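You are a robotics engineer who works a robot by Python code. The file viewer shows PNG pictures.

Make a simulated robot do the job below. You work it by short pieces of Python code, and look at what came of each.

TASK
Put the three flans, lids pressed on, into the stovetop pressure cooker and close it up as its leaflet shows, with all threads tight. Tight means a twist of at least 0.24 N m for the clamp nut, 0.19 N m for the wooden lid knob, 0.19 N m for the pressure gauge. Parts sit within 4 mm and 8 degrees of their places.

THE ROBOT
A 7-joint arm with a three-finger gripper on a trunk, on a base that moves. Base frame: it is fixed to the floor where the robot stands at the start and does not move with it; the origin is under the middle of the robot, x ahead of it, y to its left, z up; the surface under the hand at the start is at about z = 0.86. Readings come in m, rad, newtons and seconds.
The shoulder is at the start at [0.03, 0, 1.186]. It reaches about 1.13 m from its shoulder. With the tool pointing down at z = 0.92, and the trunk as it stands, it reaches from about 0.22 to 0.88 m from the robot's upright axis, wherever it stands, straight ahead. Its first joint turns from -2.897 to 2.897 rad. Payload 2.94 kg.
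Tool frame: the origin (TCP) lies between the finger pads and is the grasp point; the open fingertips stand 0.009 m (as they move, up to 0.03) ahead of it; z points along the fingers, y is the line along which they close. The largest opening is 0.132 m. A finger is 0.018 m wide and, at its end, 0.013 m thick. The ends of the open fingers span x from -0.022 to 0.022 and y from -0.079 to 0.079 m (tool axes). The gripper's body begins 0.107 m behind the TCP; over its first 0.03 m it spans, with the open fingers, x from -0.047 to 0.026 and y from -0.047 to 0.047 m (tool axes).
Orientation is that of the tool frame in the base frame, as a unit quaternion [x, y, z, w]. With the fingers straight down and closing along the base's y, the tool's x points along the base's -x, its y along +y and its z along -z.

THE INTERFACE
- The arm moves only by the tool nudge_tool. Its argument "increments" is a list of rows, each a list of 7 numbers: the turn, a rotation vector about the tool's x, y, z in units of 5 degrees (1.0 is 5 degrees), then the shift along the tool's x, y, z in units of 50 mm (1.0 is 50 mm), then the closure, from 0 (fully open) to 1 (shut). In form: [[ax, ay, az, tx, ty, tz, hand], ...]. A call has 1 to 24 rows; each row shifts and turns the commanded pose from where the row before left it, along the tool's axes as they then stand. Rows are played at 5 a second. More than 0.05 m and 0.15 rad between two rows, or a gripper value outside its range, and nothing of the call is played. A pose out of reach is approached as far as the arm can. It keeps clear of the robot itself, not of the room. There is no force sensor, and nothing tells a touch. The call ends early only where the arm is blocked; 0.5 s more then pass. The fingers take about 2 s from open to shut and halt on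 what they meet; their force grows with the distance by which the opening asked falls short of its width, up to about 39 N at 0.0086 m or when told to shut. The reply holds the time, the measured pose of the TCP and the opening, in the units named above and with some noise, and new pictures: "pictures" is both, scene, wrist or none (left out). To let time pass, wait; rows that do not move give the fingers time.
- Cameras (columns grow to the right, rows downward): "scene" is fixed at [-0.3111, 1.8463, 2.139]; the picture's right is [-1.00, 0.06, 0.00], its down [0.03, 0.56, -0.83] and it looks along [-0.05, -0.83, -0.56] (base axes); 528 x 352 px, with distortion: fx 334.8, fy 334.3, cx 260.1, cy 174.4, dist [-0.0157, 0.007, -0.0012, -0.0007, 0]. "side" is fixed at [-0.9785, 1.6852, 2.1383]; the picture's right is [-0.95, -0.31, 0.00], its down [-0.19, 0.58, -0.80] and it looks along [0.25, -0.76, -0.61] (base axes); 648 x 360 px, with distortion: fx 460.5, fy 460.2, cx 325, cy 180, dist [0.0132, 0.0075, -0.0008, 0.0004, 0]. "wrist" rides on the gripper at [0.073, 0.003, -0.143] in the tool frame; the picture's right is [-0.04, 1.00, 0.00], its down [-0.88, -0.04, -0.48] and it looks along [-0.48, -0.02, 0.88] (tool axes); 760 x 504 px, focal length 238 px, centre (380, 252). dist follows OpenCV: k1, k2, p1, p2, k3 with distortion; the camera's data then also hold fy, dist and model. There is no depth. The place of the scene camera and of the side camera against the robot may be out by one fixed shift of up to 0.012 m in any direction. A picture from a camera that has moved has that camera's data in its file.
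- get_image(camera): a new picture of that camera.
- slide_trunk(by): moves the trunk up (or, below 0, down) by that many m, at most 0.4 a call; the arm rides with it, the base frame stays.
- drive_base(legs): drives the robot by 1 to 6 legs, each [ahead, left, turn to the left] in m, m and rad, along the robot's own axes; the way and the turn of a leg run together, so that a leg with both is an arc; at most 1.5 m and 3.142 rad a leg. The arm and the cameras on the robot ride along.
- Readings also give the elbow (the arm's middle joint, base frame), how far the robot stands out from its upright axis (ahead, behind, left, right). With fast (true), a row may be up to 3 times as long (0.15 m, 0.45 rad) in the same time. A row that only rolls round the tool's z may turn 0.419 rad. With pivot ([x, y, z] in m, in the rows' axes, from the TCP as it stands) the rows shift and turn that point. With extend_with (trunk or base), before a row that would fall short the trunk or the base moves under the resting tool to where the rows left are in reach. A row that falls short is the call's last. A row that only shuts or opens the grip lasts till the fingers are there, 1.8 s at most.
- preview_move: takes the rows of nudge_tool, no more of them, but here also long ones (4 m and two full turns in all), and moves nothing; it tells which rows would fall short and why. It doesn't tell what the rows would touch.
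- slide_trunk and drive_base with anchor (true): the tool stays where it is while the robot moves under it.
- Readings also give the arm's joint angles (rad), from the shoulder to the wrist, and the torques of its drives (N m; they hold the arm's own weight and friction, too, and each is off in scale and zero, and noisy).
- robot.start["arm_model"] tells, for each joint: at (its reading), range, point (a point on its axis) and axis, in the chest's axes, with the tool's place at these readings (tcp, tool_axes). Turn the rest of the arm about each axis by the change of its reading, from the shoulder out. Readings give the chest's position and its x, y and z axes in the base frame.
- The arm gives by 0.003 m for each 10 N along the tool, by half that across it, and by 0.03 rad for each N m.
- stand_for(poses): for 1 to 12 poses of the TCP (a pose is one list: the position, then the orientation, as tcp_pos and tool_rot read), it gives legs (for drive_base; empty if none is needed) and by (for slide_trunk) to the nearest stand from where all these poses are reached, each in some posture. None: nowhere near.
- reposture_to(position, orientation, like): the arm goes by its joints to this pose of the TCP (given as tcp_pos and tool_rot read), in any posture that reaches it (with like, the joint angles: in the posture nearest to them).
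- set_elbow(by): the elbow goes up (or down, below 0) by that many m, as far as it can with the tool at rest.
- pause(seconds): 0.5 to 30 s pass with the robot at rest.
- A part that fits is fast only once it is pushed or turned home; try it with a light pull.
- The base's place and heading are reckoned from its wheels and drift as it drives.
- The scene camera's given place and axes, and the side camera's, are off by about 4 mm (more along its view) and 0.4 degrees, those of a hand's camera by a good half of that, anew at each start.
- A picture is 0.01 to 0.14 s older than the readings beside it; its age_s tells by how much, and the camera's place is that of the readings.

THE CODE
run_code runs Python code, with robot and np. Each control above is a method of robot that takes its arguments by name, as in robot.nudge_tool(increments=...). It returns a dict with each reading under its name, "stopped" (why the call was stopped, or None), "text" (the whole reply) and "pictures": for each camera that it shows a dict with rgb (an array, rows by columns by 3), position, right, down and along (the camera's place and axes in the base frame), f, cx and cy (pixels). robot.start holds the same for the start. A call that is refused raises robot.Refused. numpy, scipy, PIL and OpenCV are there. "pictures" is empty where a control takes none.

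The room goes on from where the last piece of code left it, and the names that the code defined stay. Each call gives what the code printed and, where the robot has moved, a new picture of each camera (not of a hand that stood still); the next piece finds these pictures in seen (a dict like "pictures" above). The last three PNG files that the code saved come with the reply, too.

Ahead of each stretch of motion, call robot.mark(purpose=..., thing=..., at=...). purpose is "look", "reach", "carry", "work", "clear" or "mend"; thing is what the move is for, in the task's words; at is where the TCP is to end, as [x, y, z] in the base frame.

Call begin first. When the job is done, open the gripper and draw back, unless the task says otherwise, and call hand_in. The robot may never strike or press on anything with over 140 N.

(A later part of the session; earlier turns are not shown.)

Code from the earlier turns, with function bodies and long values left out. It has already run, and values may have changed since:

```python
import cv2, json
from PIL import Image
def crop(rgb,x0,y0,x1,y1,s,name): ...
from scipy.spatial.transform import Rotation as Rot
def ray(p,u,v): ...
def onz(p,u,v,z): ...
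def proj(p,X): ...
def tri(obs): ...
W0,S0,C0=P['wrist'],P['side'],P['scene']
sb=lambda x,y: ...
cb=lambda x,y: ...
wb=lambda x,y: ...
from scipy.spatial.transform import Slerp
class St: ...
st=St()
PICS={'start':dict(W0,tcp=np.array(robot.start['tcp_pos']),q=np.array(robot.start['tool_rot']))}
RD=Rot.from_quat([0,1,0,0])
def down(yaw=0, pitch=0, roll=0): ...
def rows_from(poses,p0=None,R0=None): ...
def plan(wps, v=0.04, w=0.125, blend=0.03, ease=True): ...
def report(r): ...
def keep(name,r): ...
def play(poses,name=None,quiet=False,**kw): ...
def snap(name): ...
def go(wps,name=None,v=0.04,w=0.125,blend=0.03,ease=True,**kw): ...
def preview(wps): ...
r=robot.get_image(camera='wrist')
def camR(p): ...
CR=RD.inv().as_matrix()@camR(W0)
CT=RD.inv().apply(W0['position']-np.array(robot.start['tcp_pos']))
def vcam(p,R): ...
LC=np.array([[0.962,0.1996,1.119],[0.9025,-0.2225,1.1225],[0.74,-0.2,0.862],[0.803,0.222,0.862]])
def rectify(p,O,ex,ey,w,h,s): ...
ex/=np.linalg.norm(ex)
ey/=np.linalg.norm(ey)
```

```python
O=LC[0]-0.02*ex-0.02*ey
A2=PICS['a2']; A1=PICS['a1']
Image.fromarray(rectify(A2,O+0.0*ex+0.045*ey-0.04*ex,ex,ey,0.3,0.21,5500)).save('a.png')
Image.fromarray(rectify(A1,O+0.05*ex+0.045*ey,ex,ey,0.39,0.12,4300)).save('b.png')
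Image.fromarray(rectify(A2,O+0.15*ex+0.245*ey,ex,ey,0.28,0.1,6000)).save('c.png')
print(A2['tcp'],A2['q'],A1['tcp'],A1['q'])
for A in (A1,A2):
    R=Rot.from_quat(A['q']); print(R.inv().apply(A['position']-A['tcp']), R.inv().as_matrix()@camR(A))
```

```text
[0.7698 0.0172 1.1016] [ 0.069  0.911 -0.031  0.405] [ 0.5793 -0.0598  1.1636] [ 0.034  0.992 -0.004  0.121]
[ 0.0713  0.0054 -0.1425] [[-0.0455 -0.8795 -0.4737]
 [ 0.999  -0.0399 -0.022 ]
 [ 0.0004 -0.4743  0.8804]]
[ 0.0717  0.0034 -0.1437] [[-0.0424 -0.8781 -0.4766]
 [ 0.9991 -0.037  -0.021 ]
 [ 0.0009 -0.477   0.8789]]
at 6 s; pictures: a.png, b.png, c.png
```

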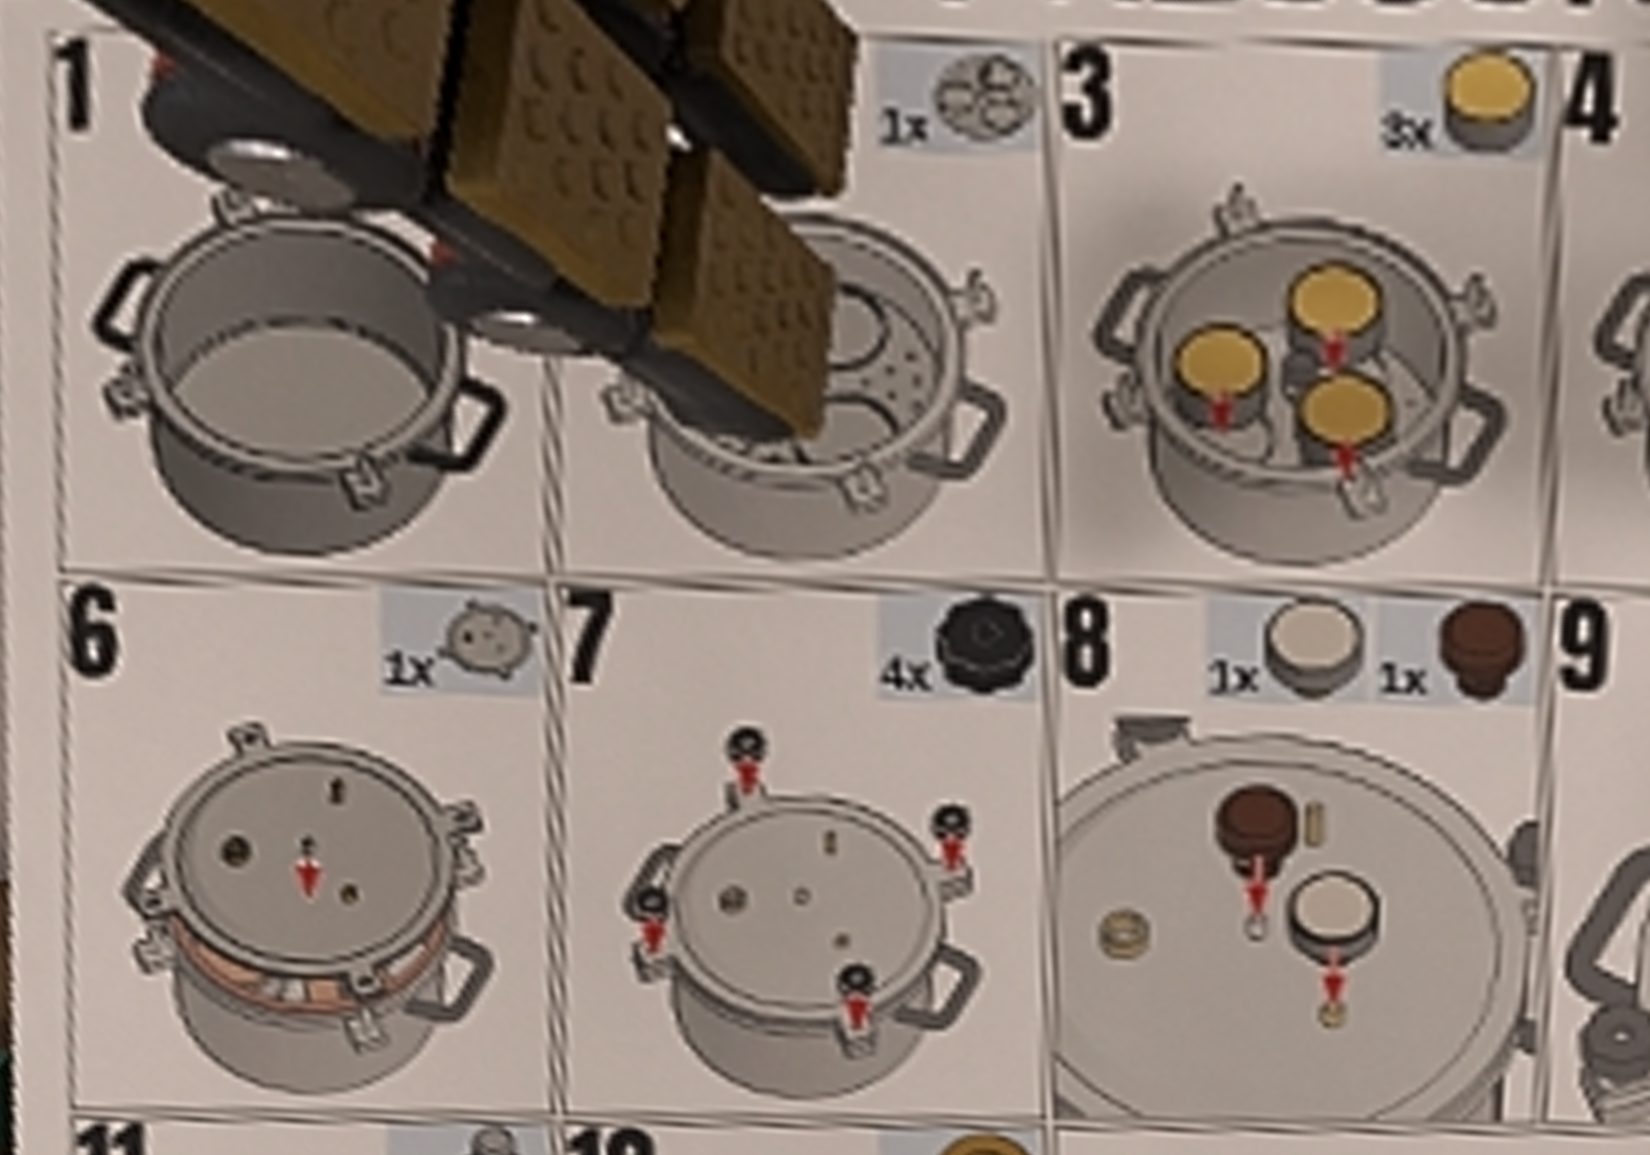

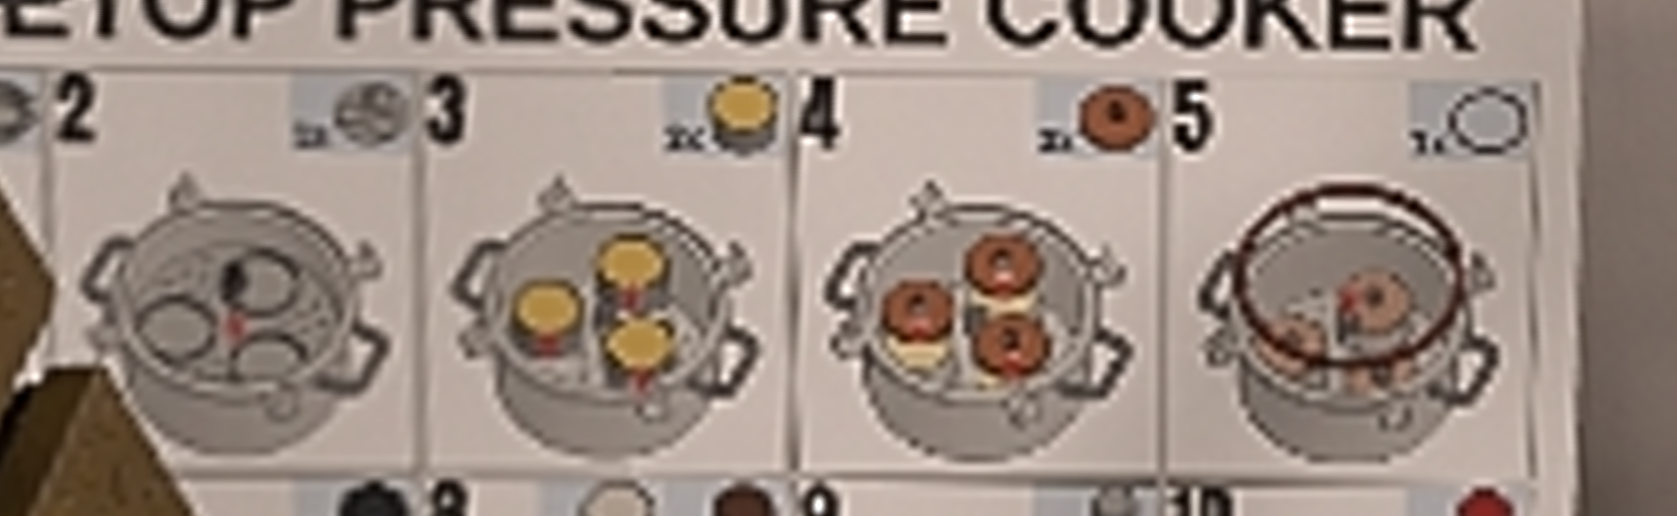

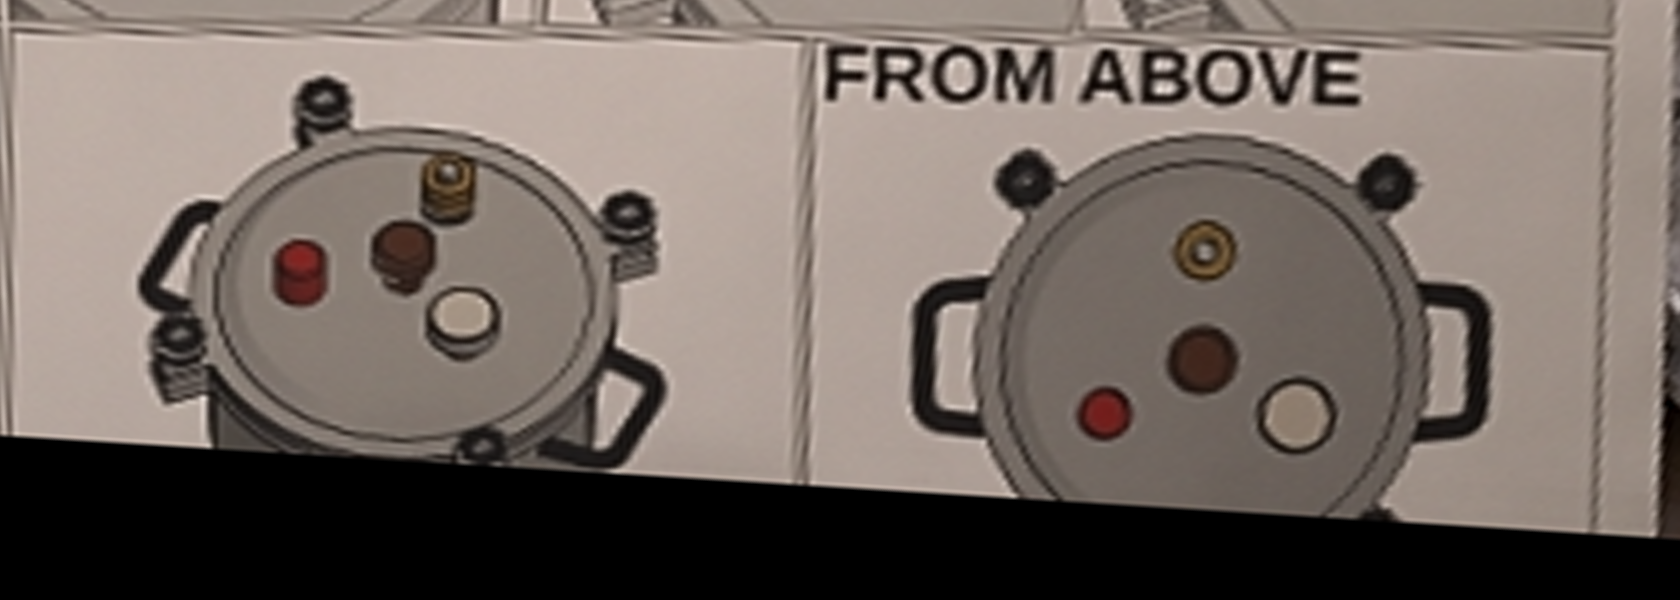

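```python
L=[robot.get_image(camera='wrist')['pictures']['wrist'] for i in range(8)]
for p in L: print(p['position'],p['along'],p['right'],p['age_s'])
print(np.std([p['rgb'].astype(float) for p in L],0).mean())
print(st.last['text'])
print(vcam(st.p,st.R))
```

```text
[0.6174 0.0439 1.1446] [ 0.9575 -0.1675 -0.2349] [0.1795 0.9833 0.0303] 0.047
[0.6174 0.0439 1.1446] [ 0.9575 -0.1675 -0.2349] [0.1795 0.9833 0.0303] 0.047
[0.6174 0.0439 1.1446] [ 0.9575 -0.1675 -0.2349] [0.1795 0.9833 0.0303] 0.047
[0.6174 0.0439 1.1446] [ 0.9575 -0.1675 -0.2349] [0.1795 0.9833 0.0303] 0.047
[0.6174 0.0439 1.1446] [ 0.9575 -0.1675 -0.2349] [0.1795 0.9833 0.0303] 0.047
[0.6174 0.0439 1.1446] [ 0.9575 -0.1675 -0.2349] [0.1795 0.9833 0.0303] 0.047
[0.6174 0.0439 1.1446] [ 0.9575 -0.1675 -0.2349] [0.1795 0.9833 0.0303] 0.047
[0.6174 0.0439 1.1446] [ 0.9575 -0.1675 -0.2349] [0.1795 0.9833 0.0303] 0.047
4.600976186406517
clock: 6.0
tcp_pos: [0.7698, 0.0172, 1.1016]
tool_rot: [0.069, 0.911, -0.031, 0.405]
opening: 0.1324
joint angles: [-0.086, -0.119, 1.098, 1.23, -1.042, 0.202, 1.194]
joint torques: [-0.25, -19.13, -29.56, -17.98, 0.09, -1.08, -0.07]
elbow: [0.2118, 0.0161, 1.4989]
joints allow a turn about the tool's z of: [2.269, -5.236]
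trunk travel left (down, up): [-0.25, 0.29]
robot x, y, heading: [0.0022, 0.0029, 0.002]
stands out: [0.802, 0.27, 0.274, 0.27]
chest position: [0.0055, 0.0026, 1.185]
chest axes: [[1.0, 0.0, -0.0043], [0.0, 1.0, -0.0012], [0.0043, 0.0012, 1.0]]
{'position': array([0.617 , 0.0409, 1.1414]), 'right': array([0.1767, 0.9838, 0.0313]), 'down': array([ 0.2275, -0.0718,  0.9712]), 'along': array([ 0.9576, -0.1646, -0.2366]), 'f': 237.5, 'cx': 380.0, 'cy': 252.0}
at 6 s; pictures: none, as the robot has not moved
```

```python
def snap(name,n=6):
    L=[robot.get_image(camera='wrist')['pictures']['wrist'] for i in range(n)]
    p=dict(L[-1]); p['rgb']=np.clip(np.mean([x['rgb'] for x in L],0)+.5,0,255).astype(np.uint8)
    r=dict(st.last); r['pictures']={'wrist':p}
    return keep(name,r)
snap('a2',10)
from PIL import ImageDraw
def view(p,x0,y0,x1,y1,s,name=None,pts=None,lines=None,gamma=1.0,grid=10):
    if isinstance(p,str): p=PICS[p]
    H,W=p['rgb'].shape[:2]
    x0,y0,x1,y1=int(max(0,x0)),int(max(0,y0)),int(min(W,x1)),int(min(H,y1))
    a=p['rgb'][y0:y1,x0:x1]
    if gamma!=1: a=(255*(a/255.)**gamma).astype(np.uint8)
    im=Image.fromarray(a).resize((int((x1-x0)*s),int((y1-y0)*s)),Image.BICUBIC); d=ImageDraw.Draw(im)
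    f=lambda u,v:((u-x0+.5)*s,(v-y0+.5)*s)
    if grid:
        for u in range(-(-x0//grid)*grid,x1,grid):
            X=f(u,0)[0]; d.line([X,0,X,6],fill=(255,255,0)); d.text((X-8,7),str(u),fill=(255,255,0))
        for v in range(-(-y0//grid)*grid,y1,grid):
            Y=f(0,v)[1]; d.line([0,Y,6,Y],fill=(255,255,0)); d.text((8,Y-5),str(v),fill=(255,255,0))
    if pts is not None:
        for u,v in proj(p,np.array(pts)):
            X,Y=f(u,v); d.line([X-5,Y,X+5,Y],fill=(0,255,0)); d.line([X,Y-5,X,Y+5],fill=(0,255,0))
    for i,l in enumerate(lines or []):
        q=[f(u,v) for u,v in proj(p,l)]
        for X,Y in q: d.ellipse([X-1,Y-1,X+1,Y+1],fill=[(0,255,0),(0,255,255),(255,0,255),(255,255,0)][i%4])
    if name: im.save(name)
    return im
def circ(c,r,n=72,R=None):
    t=np.linspace(0,2*np.pi,n,endpoint=False); X=np.stack([r*np.cos(t),r*np.sin(t),0*t],1)
    return np.array(c)+(X if R is None else R.apply(X))
def tile(ims,name):
    W=sum(i.size[0] for i in ims); H=max(i.size[1] for i in ims); o=Image.new('RGB',(W,H)); x=0
    for i in ims: o.paste(i,(x,0)); x+=i.size[0]
    o.save(name)
view('a2',0,0,210,170,7,'a.png')
view('a1',30,140,350,290,5,'b.png')
view('start',370,130,600,350,6,'c.png')
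```

```text
at 6 s; pictures: a.png, b.png, c.png
```

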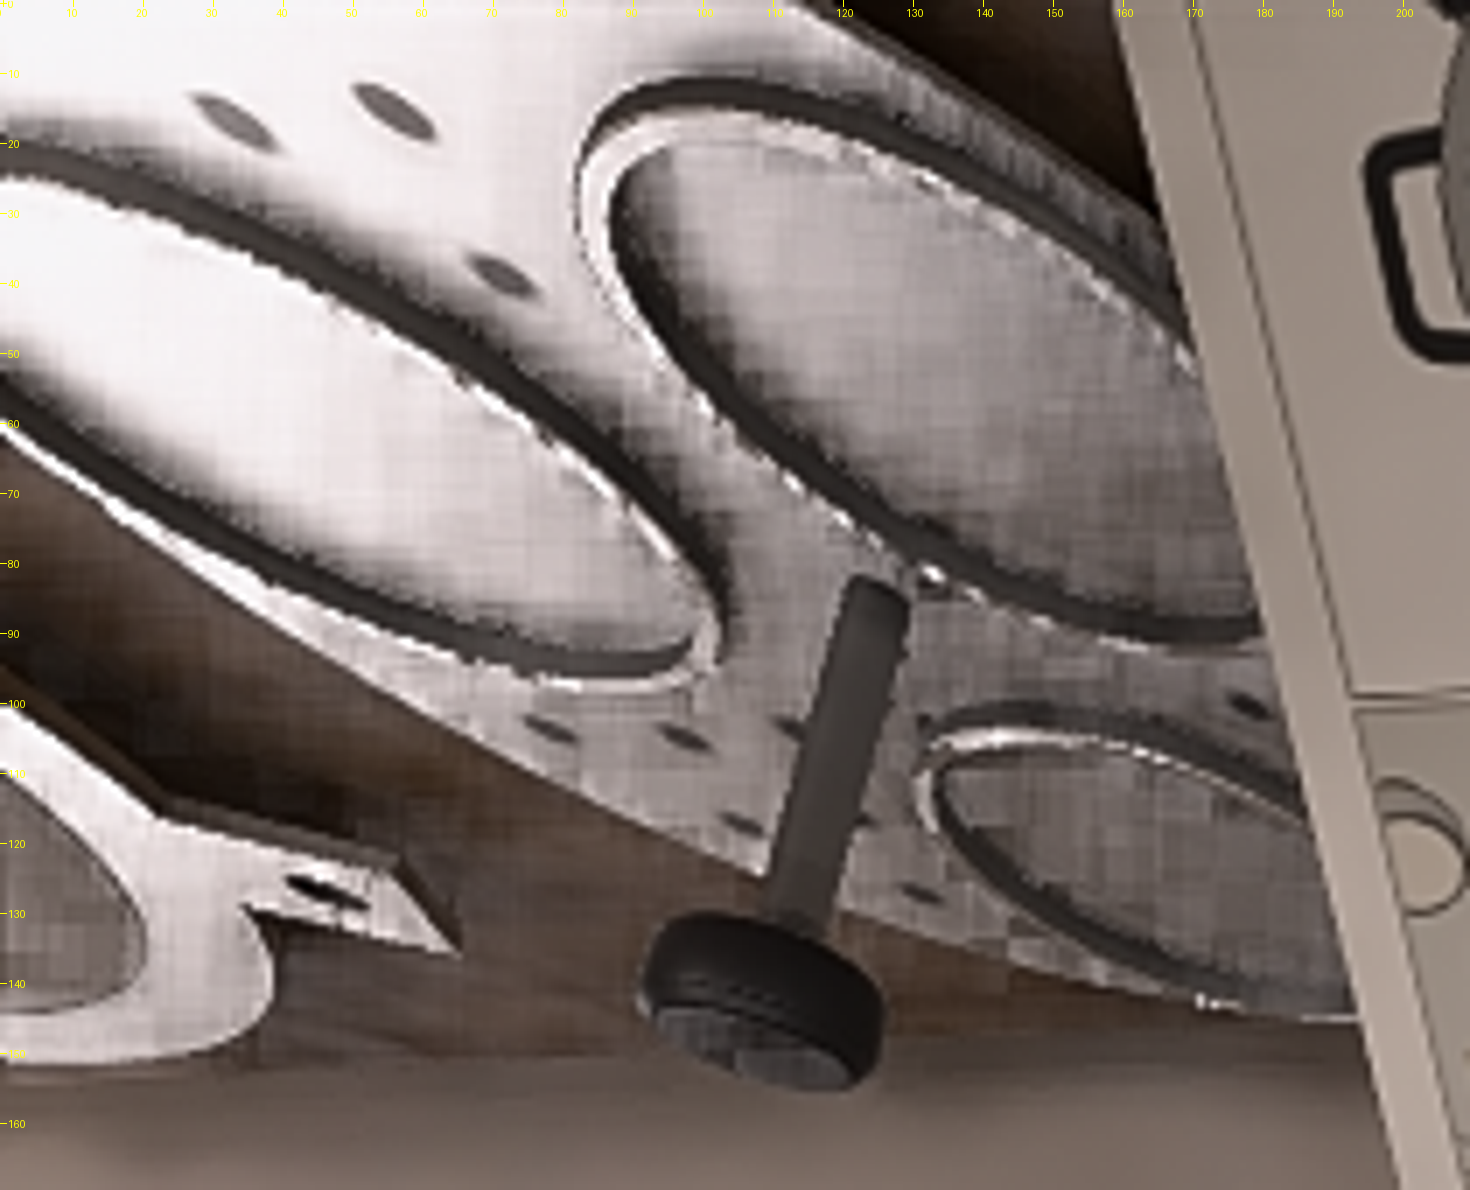

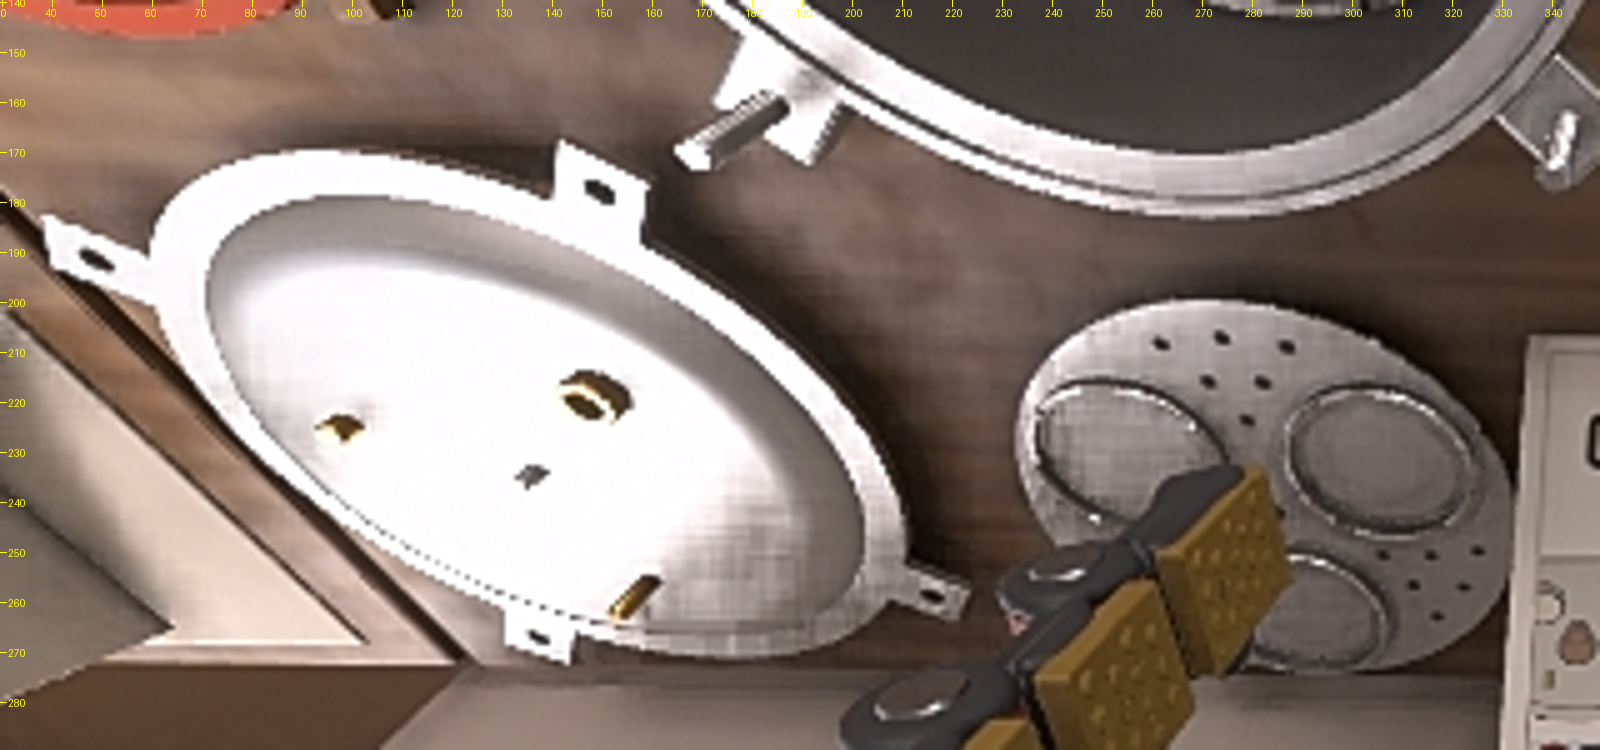

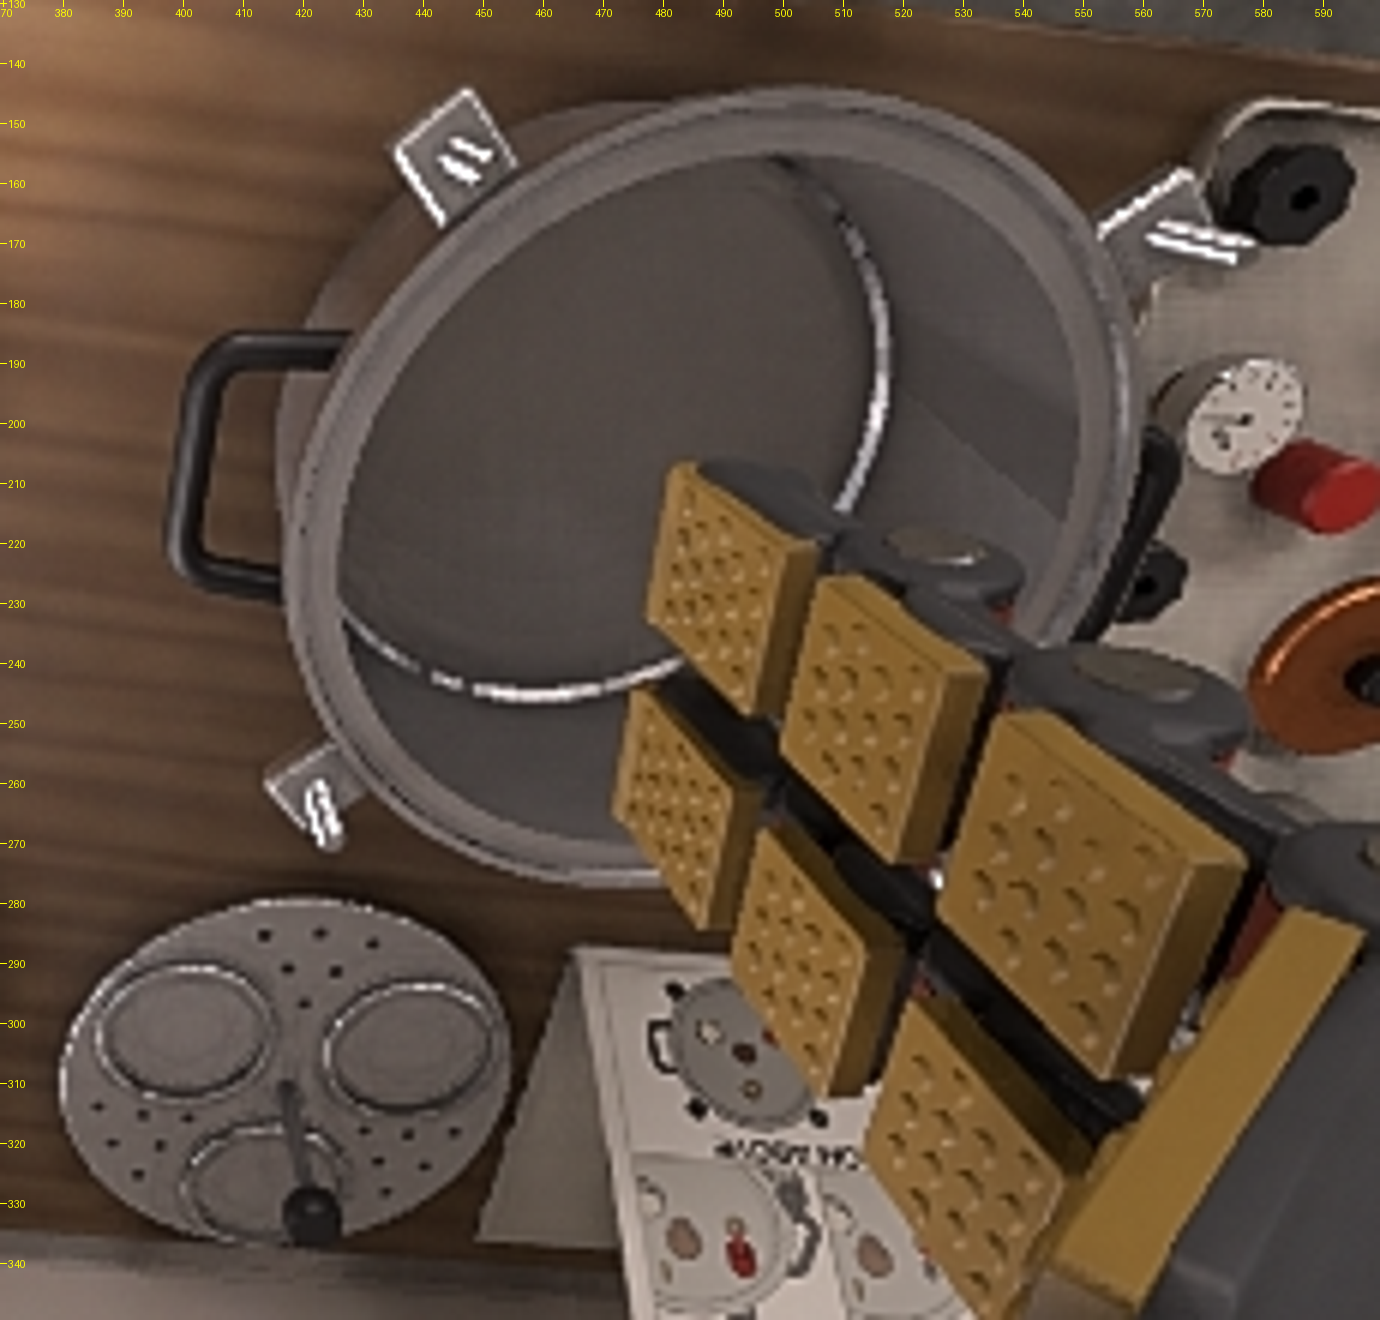

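```python
def T(*obs):
    X,res=tri([(PICS[n],u,v) for n,u,v in obs]); return X,res
def px(x0,y0,s):
    return lambda X,Y:(x0+X/s-.5,y0+Y/s-.5)
fa=px(0,0,7); fb=px(30,140,5); fc=px(370,130,6); fs=px(220,100,5)
def show(n,*obs):
    X,res=T(*obs); print(n,X,[r.tolist() for r in res]); return X
show('knob top',('a2',*fa(752,1048)),('start',*fc(313,1222)))
show('post base',('a2',*fa(878,597)),('start',*fc(287,1087)))
show('hole in',('a2',*fa(503,276)),('a1',*fb(1247,420)),('start',*fc(304,1003)))
show('hole 2',('a2',*fa(233,122)),('a1',*fb(1208,382)),('start',*fc(288,968)))
show('hole 3',('a2',*fa(394,111)),('a1',*fb(1262,383)),('start',*fc(336,972)))
show('hole 4',('a2',*fa(1248,705)),('a1',*fb(1383,555)),('start',*fc(364,1131)))
show('lug far-left',('a2',*fa(325,891)),('a1',*fb(932,596)),('start',*fs(690,1104)))
show('lug near-left',('a1',*fb(599,191)),('start',*fs(649,807)))
show('lug far-right',('a1',*fb(539,638)),('start',*fs(346,1120)))
show('valve seat',('a1',*fb(586,405)),('start',*fs(570,950)))
show('centre stud',('a1',*fb(525,481)),('start',*fs(478,1005)))
show('gauge stud',('a1',*fb(335,433)),('start',*fs(362,961)))
show('vent top',('a1',*fb(619,612)),('start',*fs(494,1108)))
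show('vent base',('a1',*fb(650,582)),('start',*fs(501,1083)))
show('stud top',('a1',*fb(693,157)),('start',*fc(329,840)))
show('stud base',('a1',*fb(772,103)),('start',*fc(317,790)))
print(onz(PICS['a1'],*fb(96,260),0.868))
```

```text
knob top [ 0.7924 -0.2961  0.959 ] [[-0.3, -0.4], [-0.0, 0.2]]
post base [ 0.7936 -0.295   0.8713] [[1.0, 2.0], [0.0, -0.7]]
hole in [ 0.744  -0.2884  0.8702] [[1.2, 2.2], [-0.0, 0.1], [0.1, -0.7]]
hole 2 [ 0.7232 -0.2964  0.8706] [[1.7, 2.6], [-0.1, 0.0], [0.1, -0.7]]
hole 3 [ 0.7264 -0.2745  0.8706] [[1.4, 2.6], [0.0, 0.0], [0.1, -0.7]]
hole 4 [ 0.8251 -0.2562  0.8699] [[0.7, 1.5], [-0.1, 0.0], [0.0, -0.6]]
lug far-left [ 0.8171 -0.469   0.8783] [[0.9, 1.4], [0.1, -0.1], [0.0, -0.6]]
lug near-left [ 0.6162 -0.4716  0.8796] [[0.0, 0.6], [0.1, -0.4]]
lug far-right [ 0.8211 -0.6715  0.8792] [[-0.0, 0.4], [0.1, -0.4]]
valve seat [ 0.6864 -0.5171  0.9027] [[-0.0, 0.3], [0.0, -0.2]]
centre stud [ 0.7183 -0.5698  0.9032] [[-0.0, 0.9], [0.1, -0.7]]
gauge stud [ 0.6883 -0.6251  0.9019] [[-0.0, 0.8], [0.1, -0.6]]
vent top [ 0.7795 -0.5687  0.9161] [[-0.0, 0.5], [0.0, -0.4]]
vent base [ 0.7804 -0.5695  0.8962] [[-0.0, 0.5], [0.0, -0.4]]
stud top [ 0.5663 -0.3077  1.0092] [[0.0, 0.7], [0.1, -0.4]]
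stud base [ 0.5656 -0.3067  0.9787] [[0.0, 0.8], [0.1, -0.5]]
[ 0.6222 -0.6907  0.868 ]
at 6 s; pictures: none, as the robot has not moved
```

```python
p1=(0.765,-0.02,1.05); R1=down(-8.5,30)
print(proj(vcam(p1,R1),LC).round().tolist())
preview([(p1,R1),((0.775,-0.27,1.08),down(-8,5)),((0.7925,-0.296,1.03),down(-8)),((0.7925,-0.296,0.97),down(-8))])
robot.mark(purpose='reach',thing='rack',at=[0.7925,-0.296,0.972])
go([(p1,R1)],'a3')
Image.fromarray(rectify(PICS['a3'],O-0.03*ex+0.13*ey,ex,ey,0.49,0.25,3400)).save('a.png')
```

```text
[[614.0, 373.0], [227.0, 387.0], [214.0, 112.0], [604.0, 92.0]]
every row is in reach
t 7.3 tcp [0.7639, -0.0186, 1.0523] err mm [-1.1  1.4  2.3] ang [-0.19  0.02 -0.1 ] open 0.1324 stop None
   q [0.0, 0.36, 0.377, 1.567, -0.244, 0.325, 0.36] tau [-0.84, -22.88, -26.0, -16.95, 0.2, -1.41, -0.04]
at 7 s; pictures: scene, wrist, side, a.png
```

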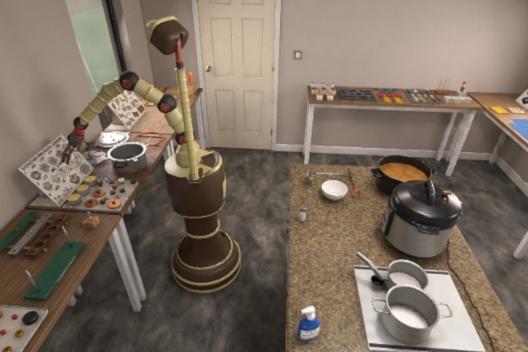

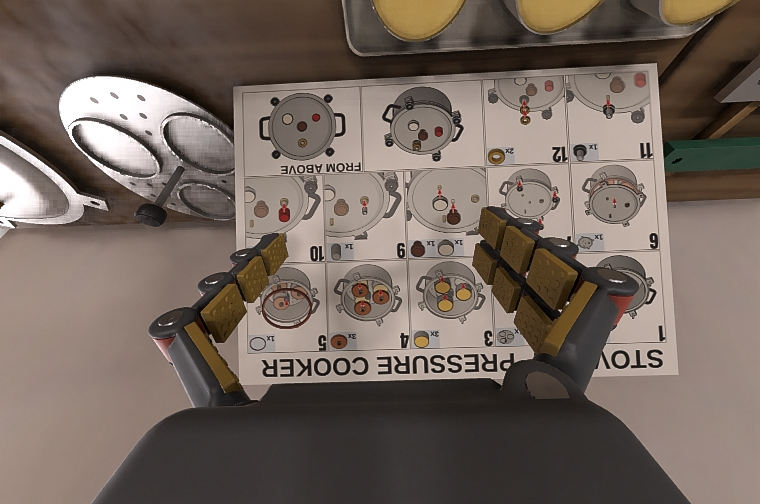

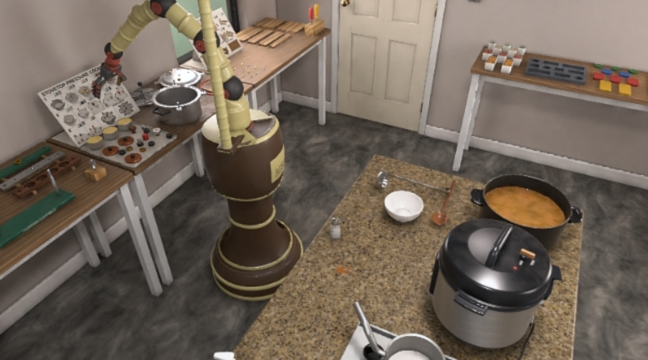

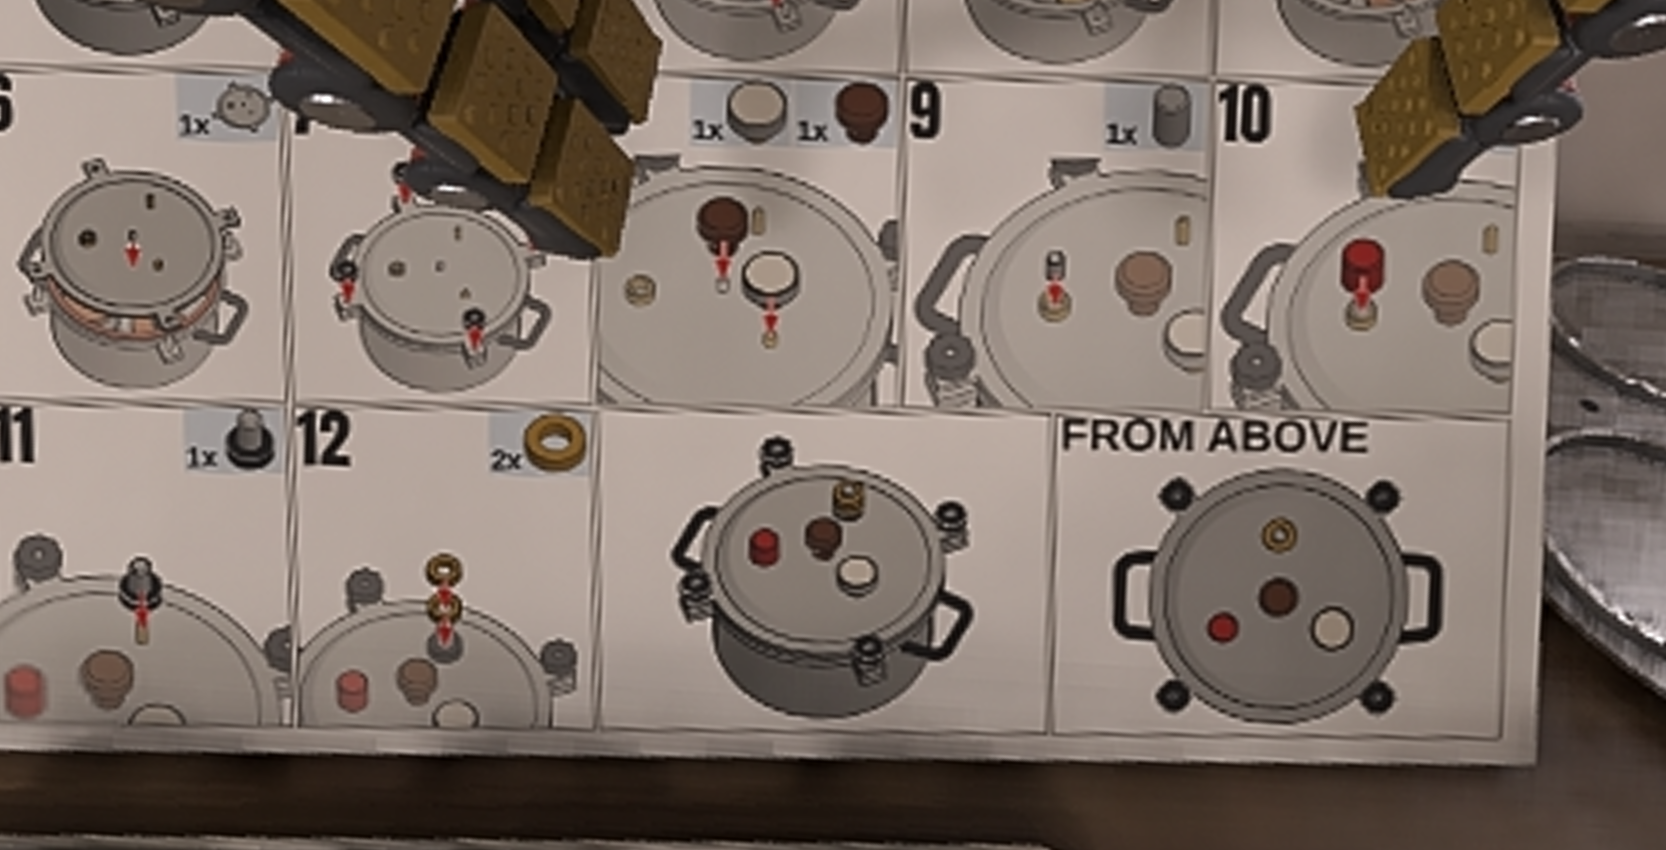

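```python
go([((0.765,-0.22,1.06),down(-8,8),0.45),((0.7925,-0.296,1.03),down(-8),0.6)],'a4')
view('a4',250,60,510,330,5,'a.png')
```

```text
t 10.4 tcp [0.7925, -0.295, 1.0314] err mm [0.  1.  1.4] ang [0.01 0.11 0.09] open 0.0533 stop None
   q [0.372, 0.993, 0.052, 0.815, 0.0, 1.276, -0.232] tau [-0.6, -31.78, -29.58, -17.88, 0.3, -0.17, -0.1]
at 10 s; pictures: scene, wrist, side, a.png
```

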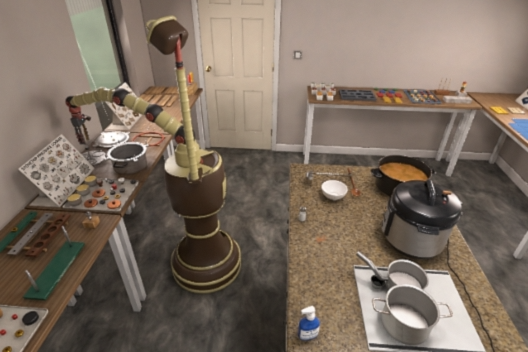

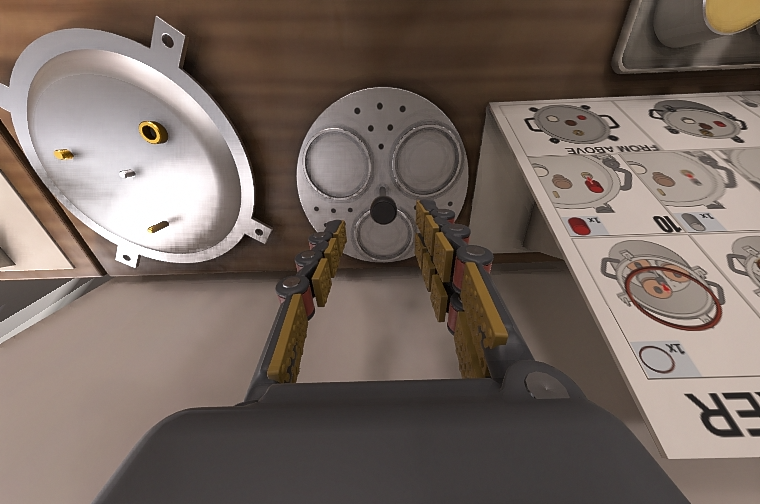

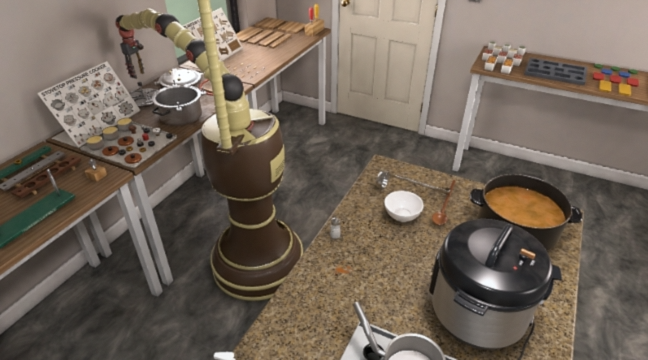

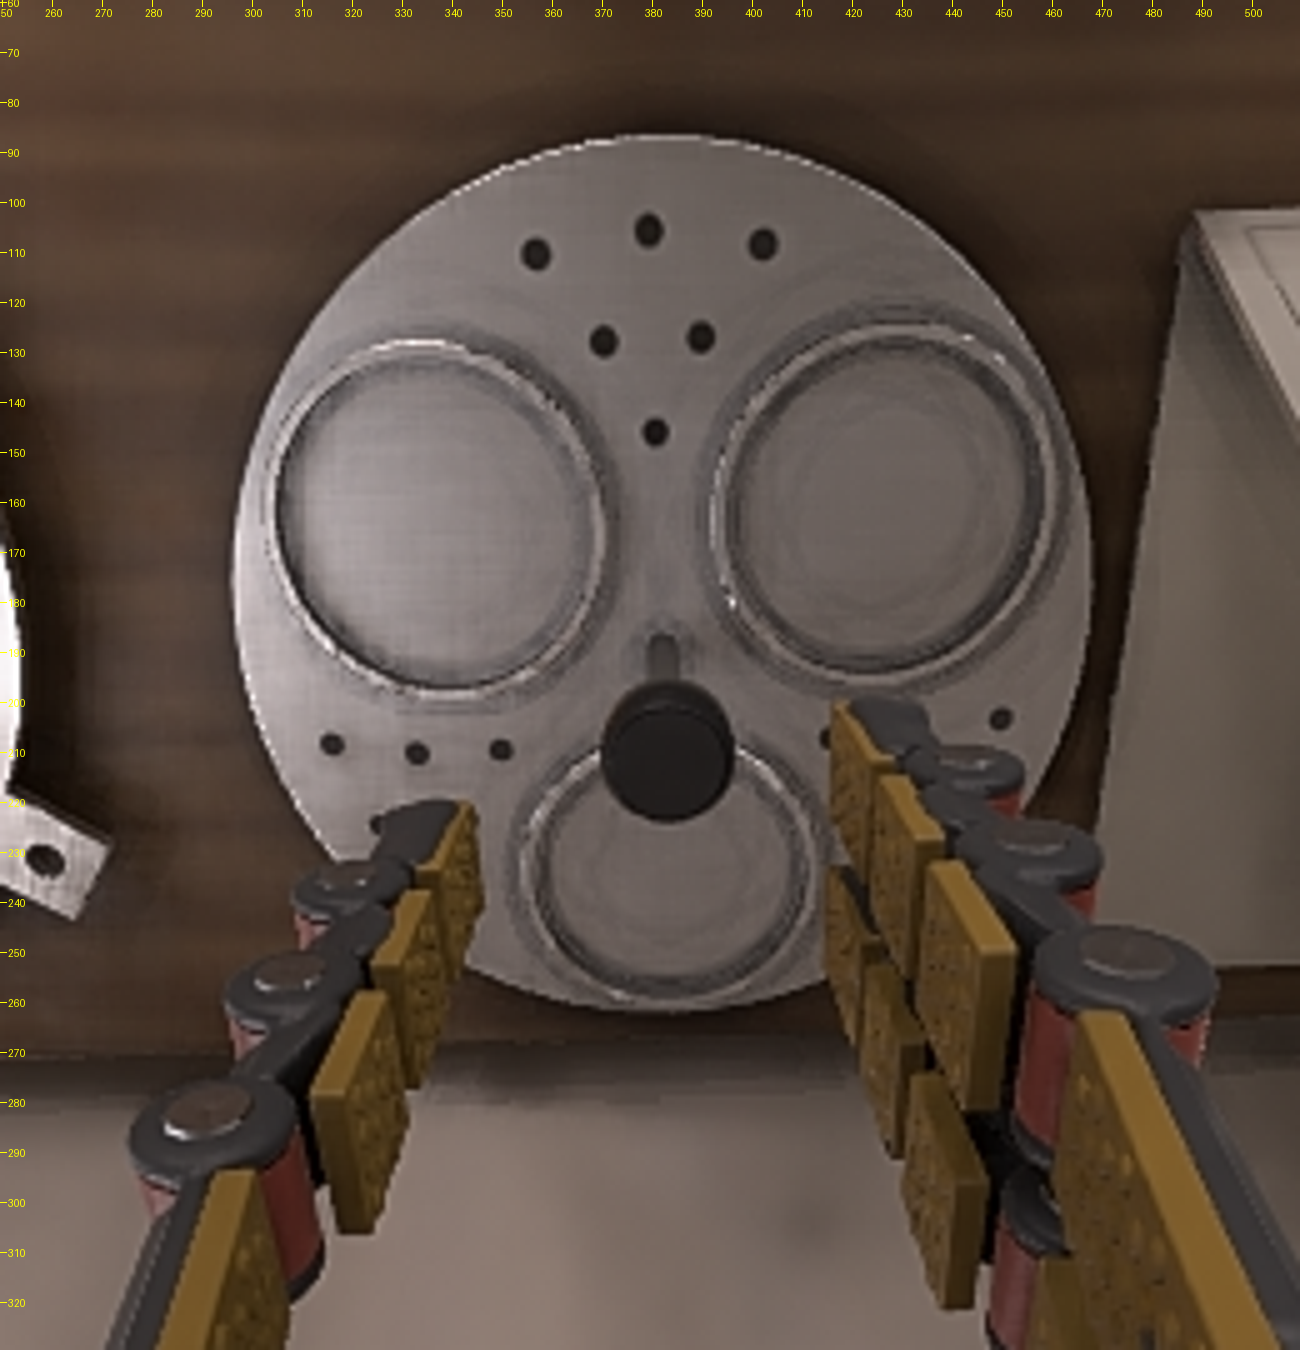

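```python
PICS['start']['cmd_p']=np.array(robot.start['tcp_pos']); PICS['start']['cmd_q']=np.array([0,1,0,0.]); PICS['start']['opening']=0.1324
for n,A in PICS.items():
    R=Rot.from_quat(A['q']); Rc=Rot.from_quat(A['cmd_q'])
    print(n,'meas',R.inv().apply(A['position']-A['tcp']),np.degrees(Rot.from_matrix(R.inv().as_matrix()@camR(A)@CR.T).as_rotvec()).round(2),' cmd',Rc.inv().apply(A['position']-A['cmd_p']),np.degrees(Rot.from_matrix(Rc.inv().as_matrix()@camR(A)@CR.T).as_rotvec()).round(2))
# gripper masks
def gmask(p):
    m=np.full((504,760),255,np.uint8)
    cv2.fillPoly(m,[np.array([[80,504],[150,400],[260,372],[500,355],[600,390],[700,504]])],0)
    if p['opening']>0.12:
        cv2.fillPoly(m,[np.array([[140,320],[225,245],[292,226],[295,270],[255,330],[262,410],[185,410]])],0)
        cv2.fillPoly(m,[np.array([[475,198],[540,213],[645,272],[640,320],[595,400],[510,370],[465,270]])],0)
    else:
        cv2.fillPoly(m,[np.array([[235,410],[270,275],[325,210],[400,190],[440,190],[500,245],[540,370]])],0)
    return m
def rect2(p,O,ex,ey,w,h,s):
    xs,ys=np.meshgrid(np.arange(int(w*s))/s,np.arange(int(h*s))/s)
    X=(O+xs[...,None]*ex+ys[...,None]*ey).reshape(-1,3)
    uv=proj(p,X).reshape(*xs.shape,2).astype(np.float32)
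    front=(((X-p['position'])@p['along'])>0.03).reshape(xs.shape)
    g=cv2.cvtColor(p['rgb'],cv2.COLOR_RGB2GRAY).astype(np.float32)
    return cv2.remap(g,uv[...,0],uv[...,1],cv2.INTER_CUBIC), (cv2.remap(gmask(p),uv[...,0],uv[...,1],cv2.INTER_NEAREST)>0)&front
def track(ref,others,O,ex,ey,w,h,s,tag,hw=14,sr=16,thr=0.8,maxn=150,region=None,blur=1.0):
    I,M=rect2(PICS[ref],O,ex,ey,w,h,s); I=cv2.GaussianBlur(I,(0,0),blur)
    M=cv2.erode(M.astype(np.uint8),np.ones((2*hw+1,2*hw+1),np.uint8),borderValue=0)
    if region is not None: M=M*region
    cs=cv2.goodFeaturesToTrack(I,maxn,0.02,hw,mask=M,blockSize=9)[:,0].astype(int)
    out={}
    Js={n:rect2(PICS[n],O,ex,ey,w,h,s) for n in others}
    Js={n:(cv2.GaussianBlur(J,(0,0),blur),K) for n,(J,K) in Js.items()}
    for i,(x,y) in enumerate(cs):
        t=I[y-hw:y+hw+1,x-hw:x+hw+1]; ob=[(ref,*proj(PICS[ref],O+x/s*ex+y/s*ey)[0])]
        for n,(J,K) in Js.items():
            a=hw+sr
            if x-a<0 or y-a<0 or x+a>=J.shape[1] or y+a>=J.shape[0]: continue
            c=cv2.matchTemplate(J[y-a:y+a+1,x-a:x+a+1],t,cv2.TM_CCOEFF_NORMED)
            j,k=np.unravel_index(c.argmax(),c.shape)
            if c[j,k]<thr or j in(0,2*sr) or k in (0,2*sr): continue
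            if not K[y+j-sr-hw:y+j-sr+hw+1,x+k-sr-hw:x+k-sr+hw+1].all(): continue
            dx=(c[j,k-1]-c[j,k+1])/(2*(c[j,k-1]-2*c[j,k]+c[j,k+1])); dy=(c[j-1,k]-c[j+1,k])/(2*(c[j-1,k]-2*c[j,k]+c[j+1,k]))
            ob.append((n,*proj(PICS[n],O+(x+k-sr+dx)/s*ex+(y+j-sr+dy)/s*ey)[0]))
        if len(ob)>1: out[f'{tag}{i}']=ob
    return out
LB=[T(('a3',233.5,86.5),('a1',335,206.5),('start',*fc(578,950))),T(('a3',657,63.5),('a1',542,211)),T(('a3',678.5,374),('a2',*proj(PICS['a2'],LC[0])[0]))]
print(LB[:2])
TR=track('a3',['a1','a2','a4','start'],LC[0]-0.03*ex-0.03*ey,ex,ey,0.5,0.38,1200,'L',thr=0.75,maxn=250,blur=1.3)
from collections import Counter
print(len(TR),Counter(o[0] for v in TR.values() for o in v))
```

```text
start meas [ 0.0708  0.0042 -0.144 ] [ 0.  0. -0.]  cmd [ 0.0708  0.0042 -0.144 ] [ 0.  0. -0.]
a1 meas [ 0.0713  0.0054 -0.1425] [-0.03  0.02  0.15]  cmd [ 0.0709  0.0053 -0.1463] [-0.06  0.12  0.08]
a2 meas [ 0.0717  0.0034 -0.1437] [ 0.   -0.16 -0.03]  cmd [ 0.0707  0.006  -0.1452] [ 0.16 -0.1   0.07]
a3 meas [ 0.0728  0.0041 -0.1426] [-0.07 -0.19 -0.07]  cmd [ 0.0728  0.0058 -0.1452] [ 0.14 -0.2  -0.07]
a4 meas [ 0.0718  0.0047 -0.1454] [-0.07 -0.04  0.09]  cmd [ 0.0717  0.0056 -0.1469] [-0.06  0.07  0.  ]
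[(array([ 0.7239, -0.1625,  0.862 ]), [array([-0.8,  1.6]), array([0.5, 0.7]), array([ 0. , -1.1])]), (array([0.7901, 0.2701, 0.8532]), [array([0.2, 0.3]), array([-0.1, -0.2])])]
165 Counter({'a3': 165, 'a2': 143, 'a1': 136, 'a4': 4, 'start': 2})
at 10 s; pictures: none, as the robot has not moved
```

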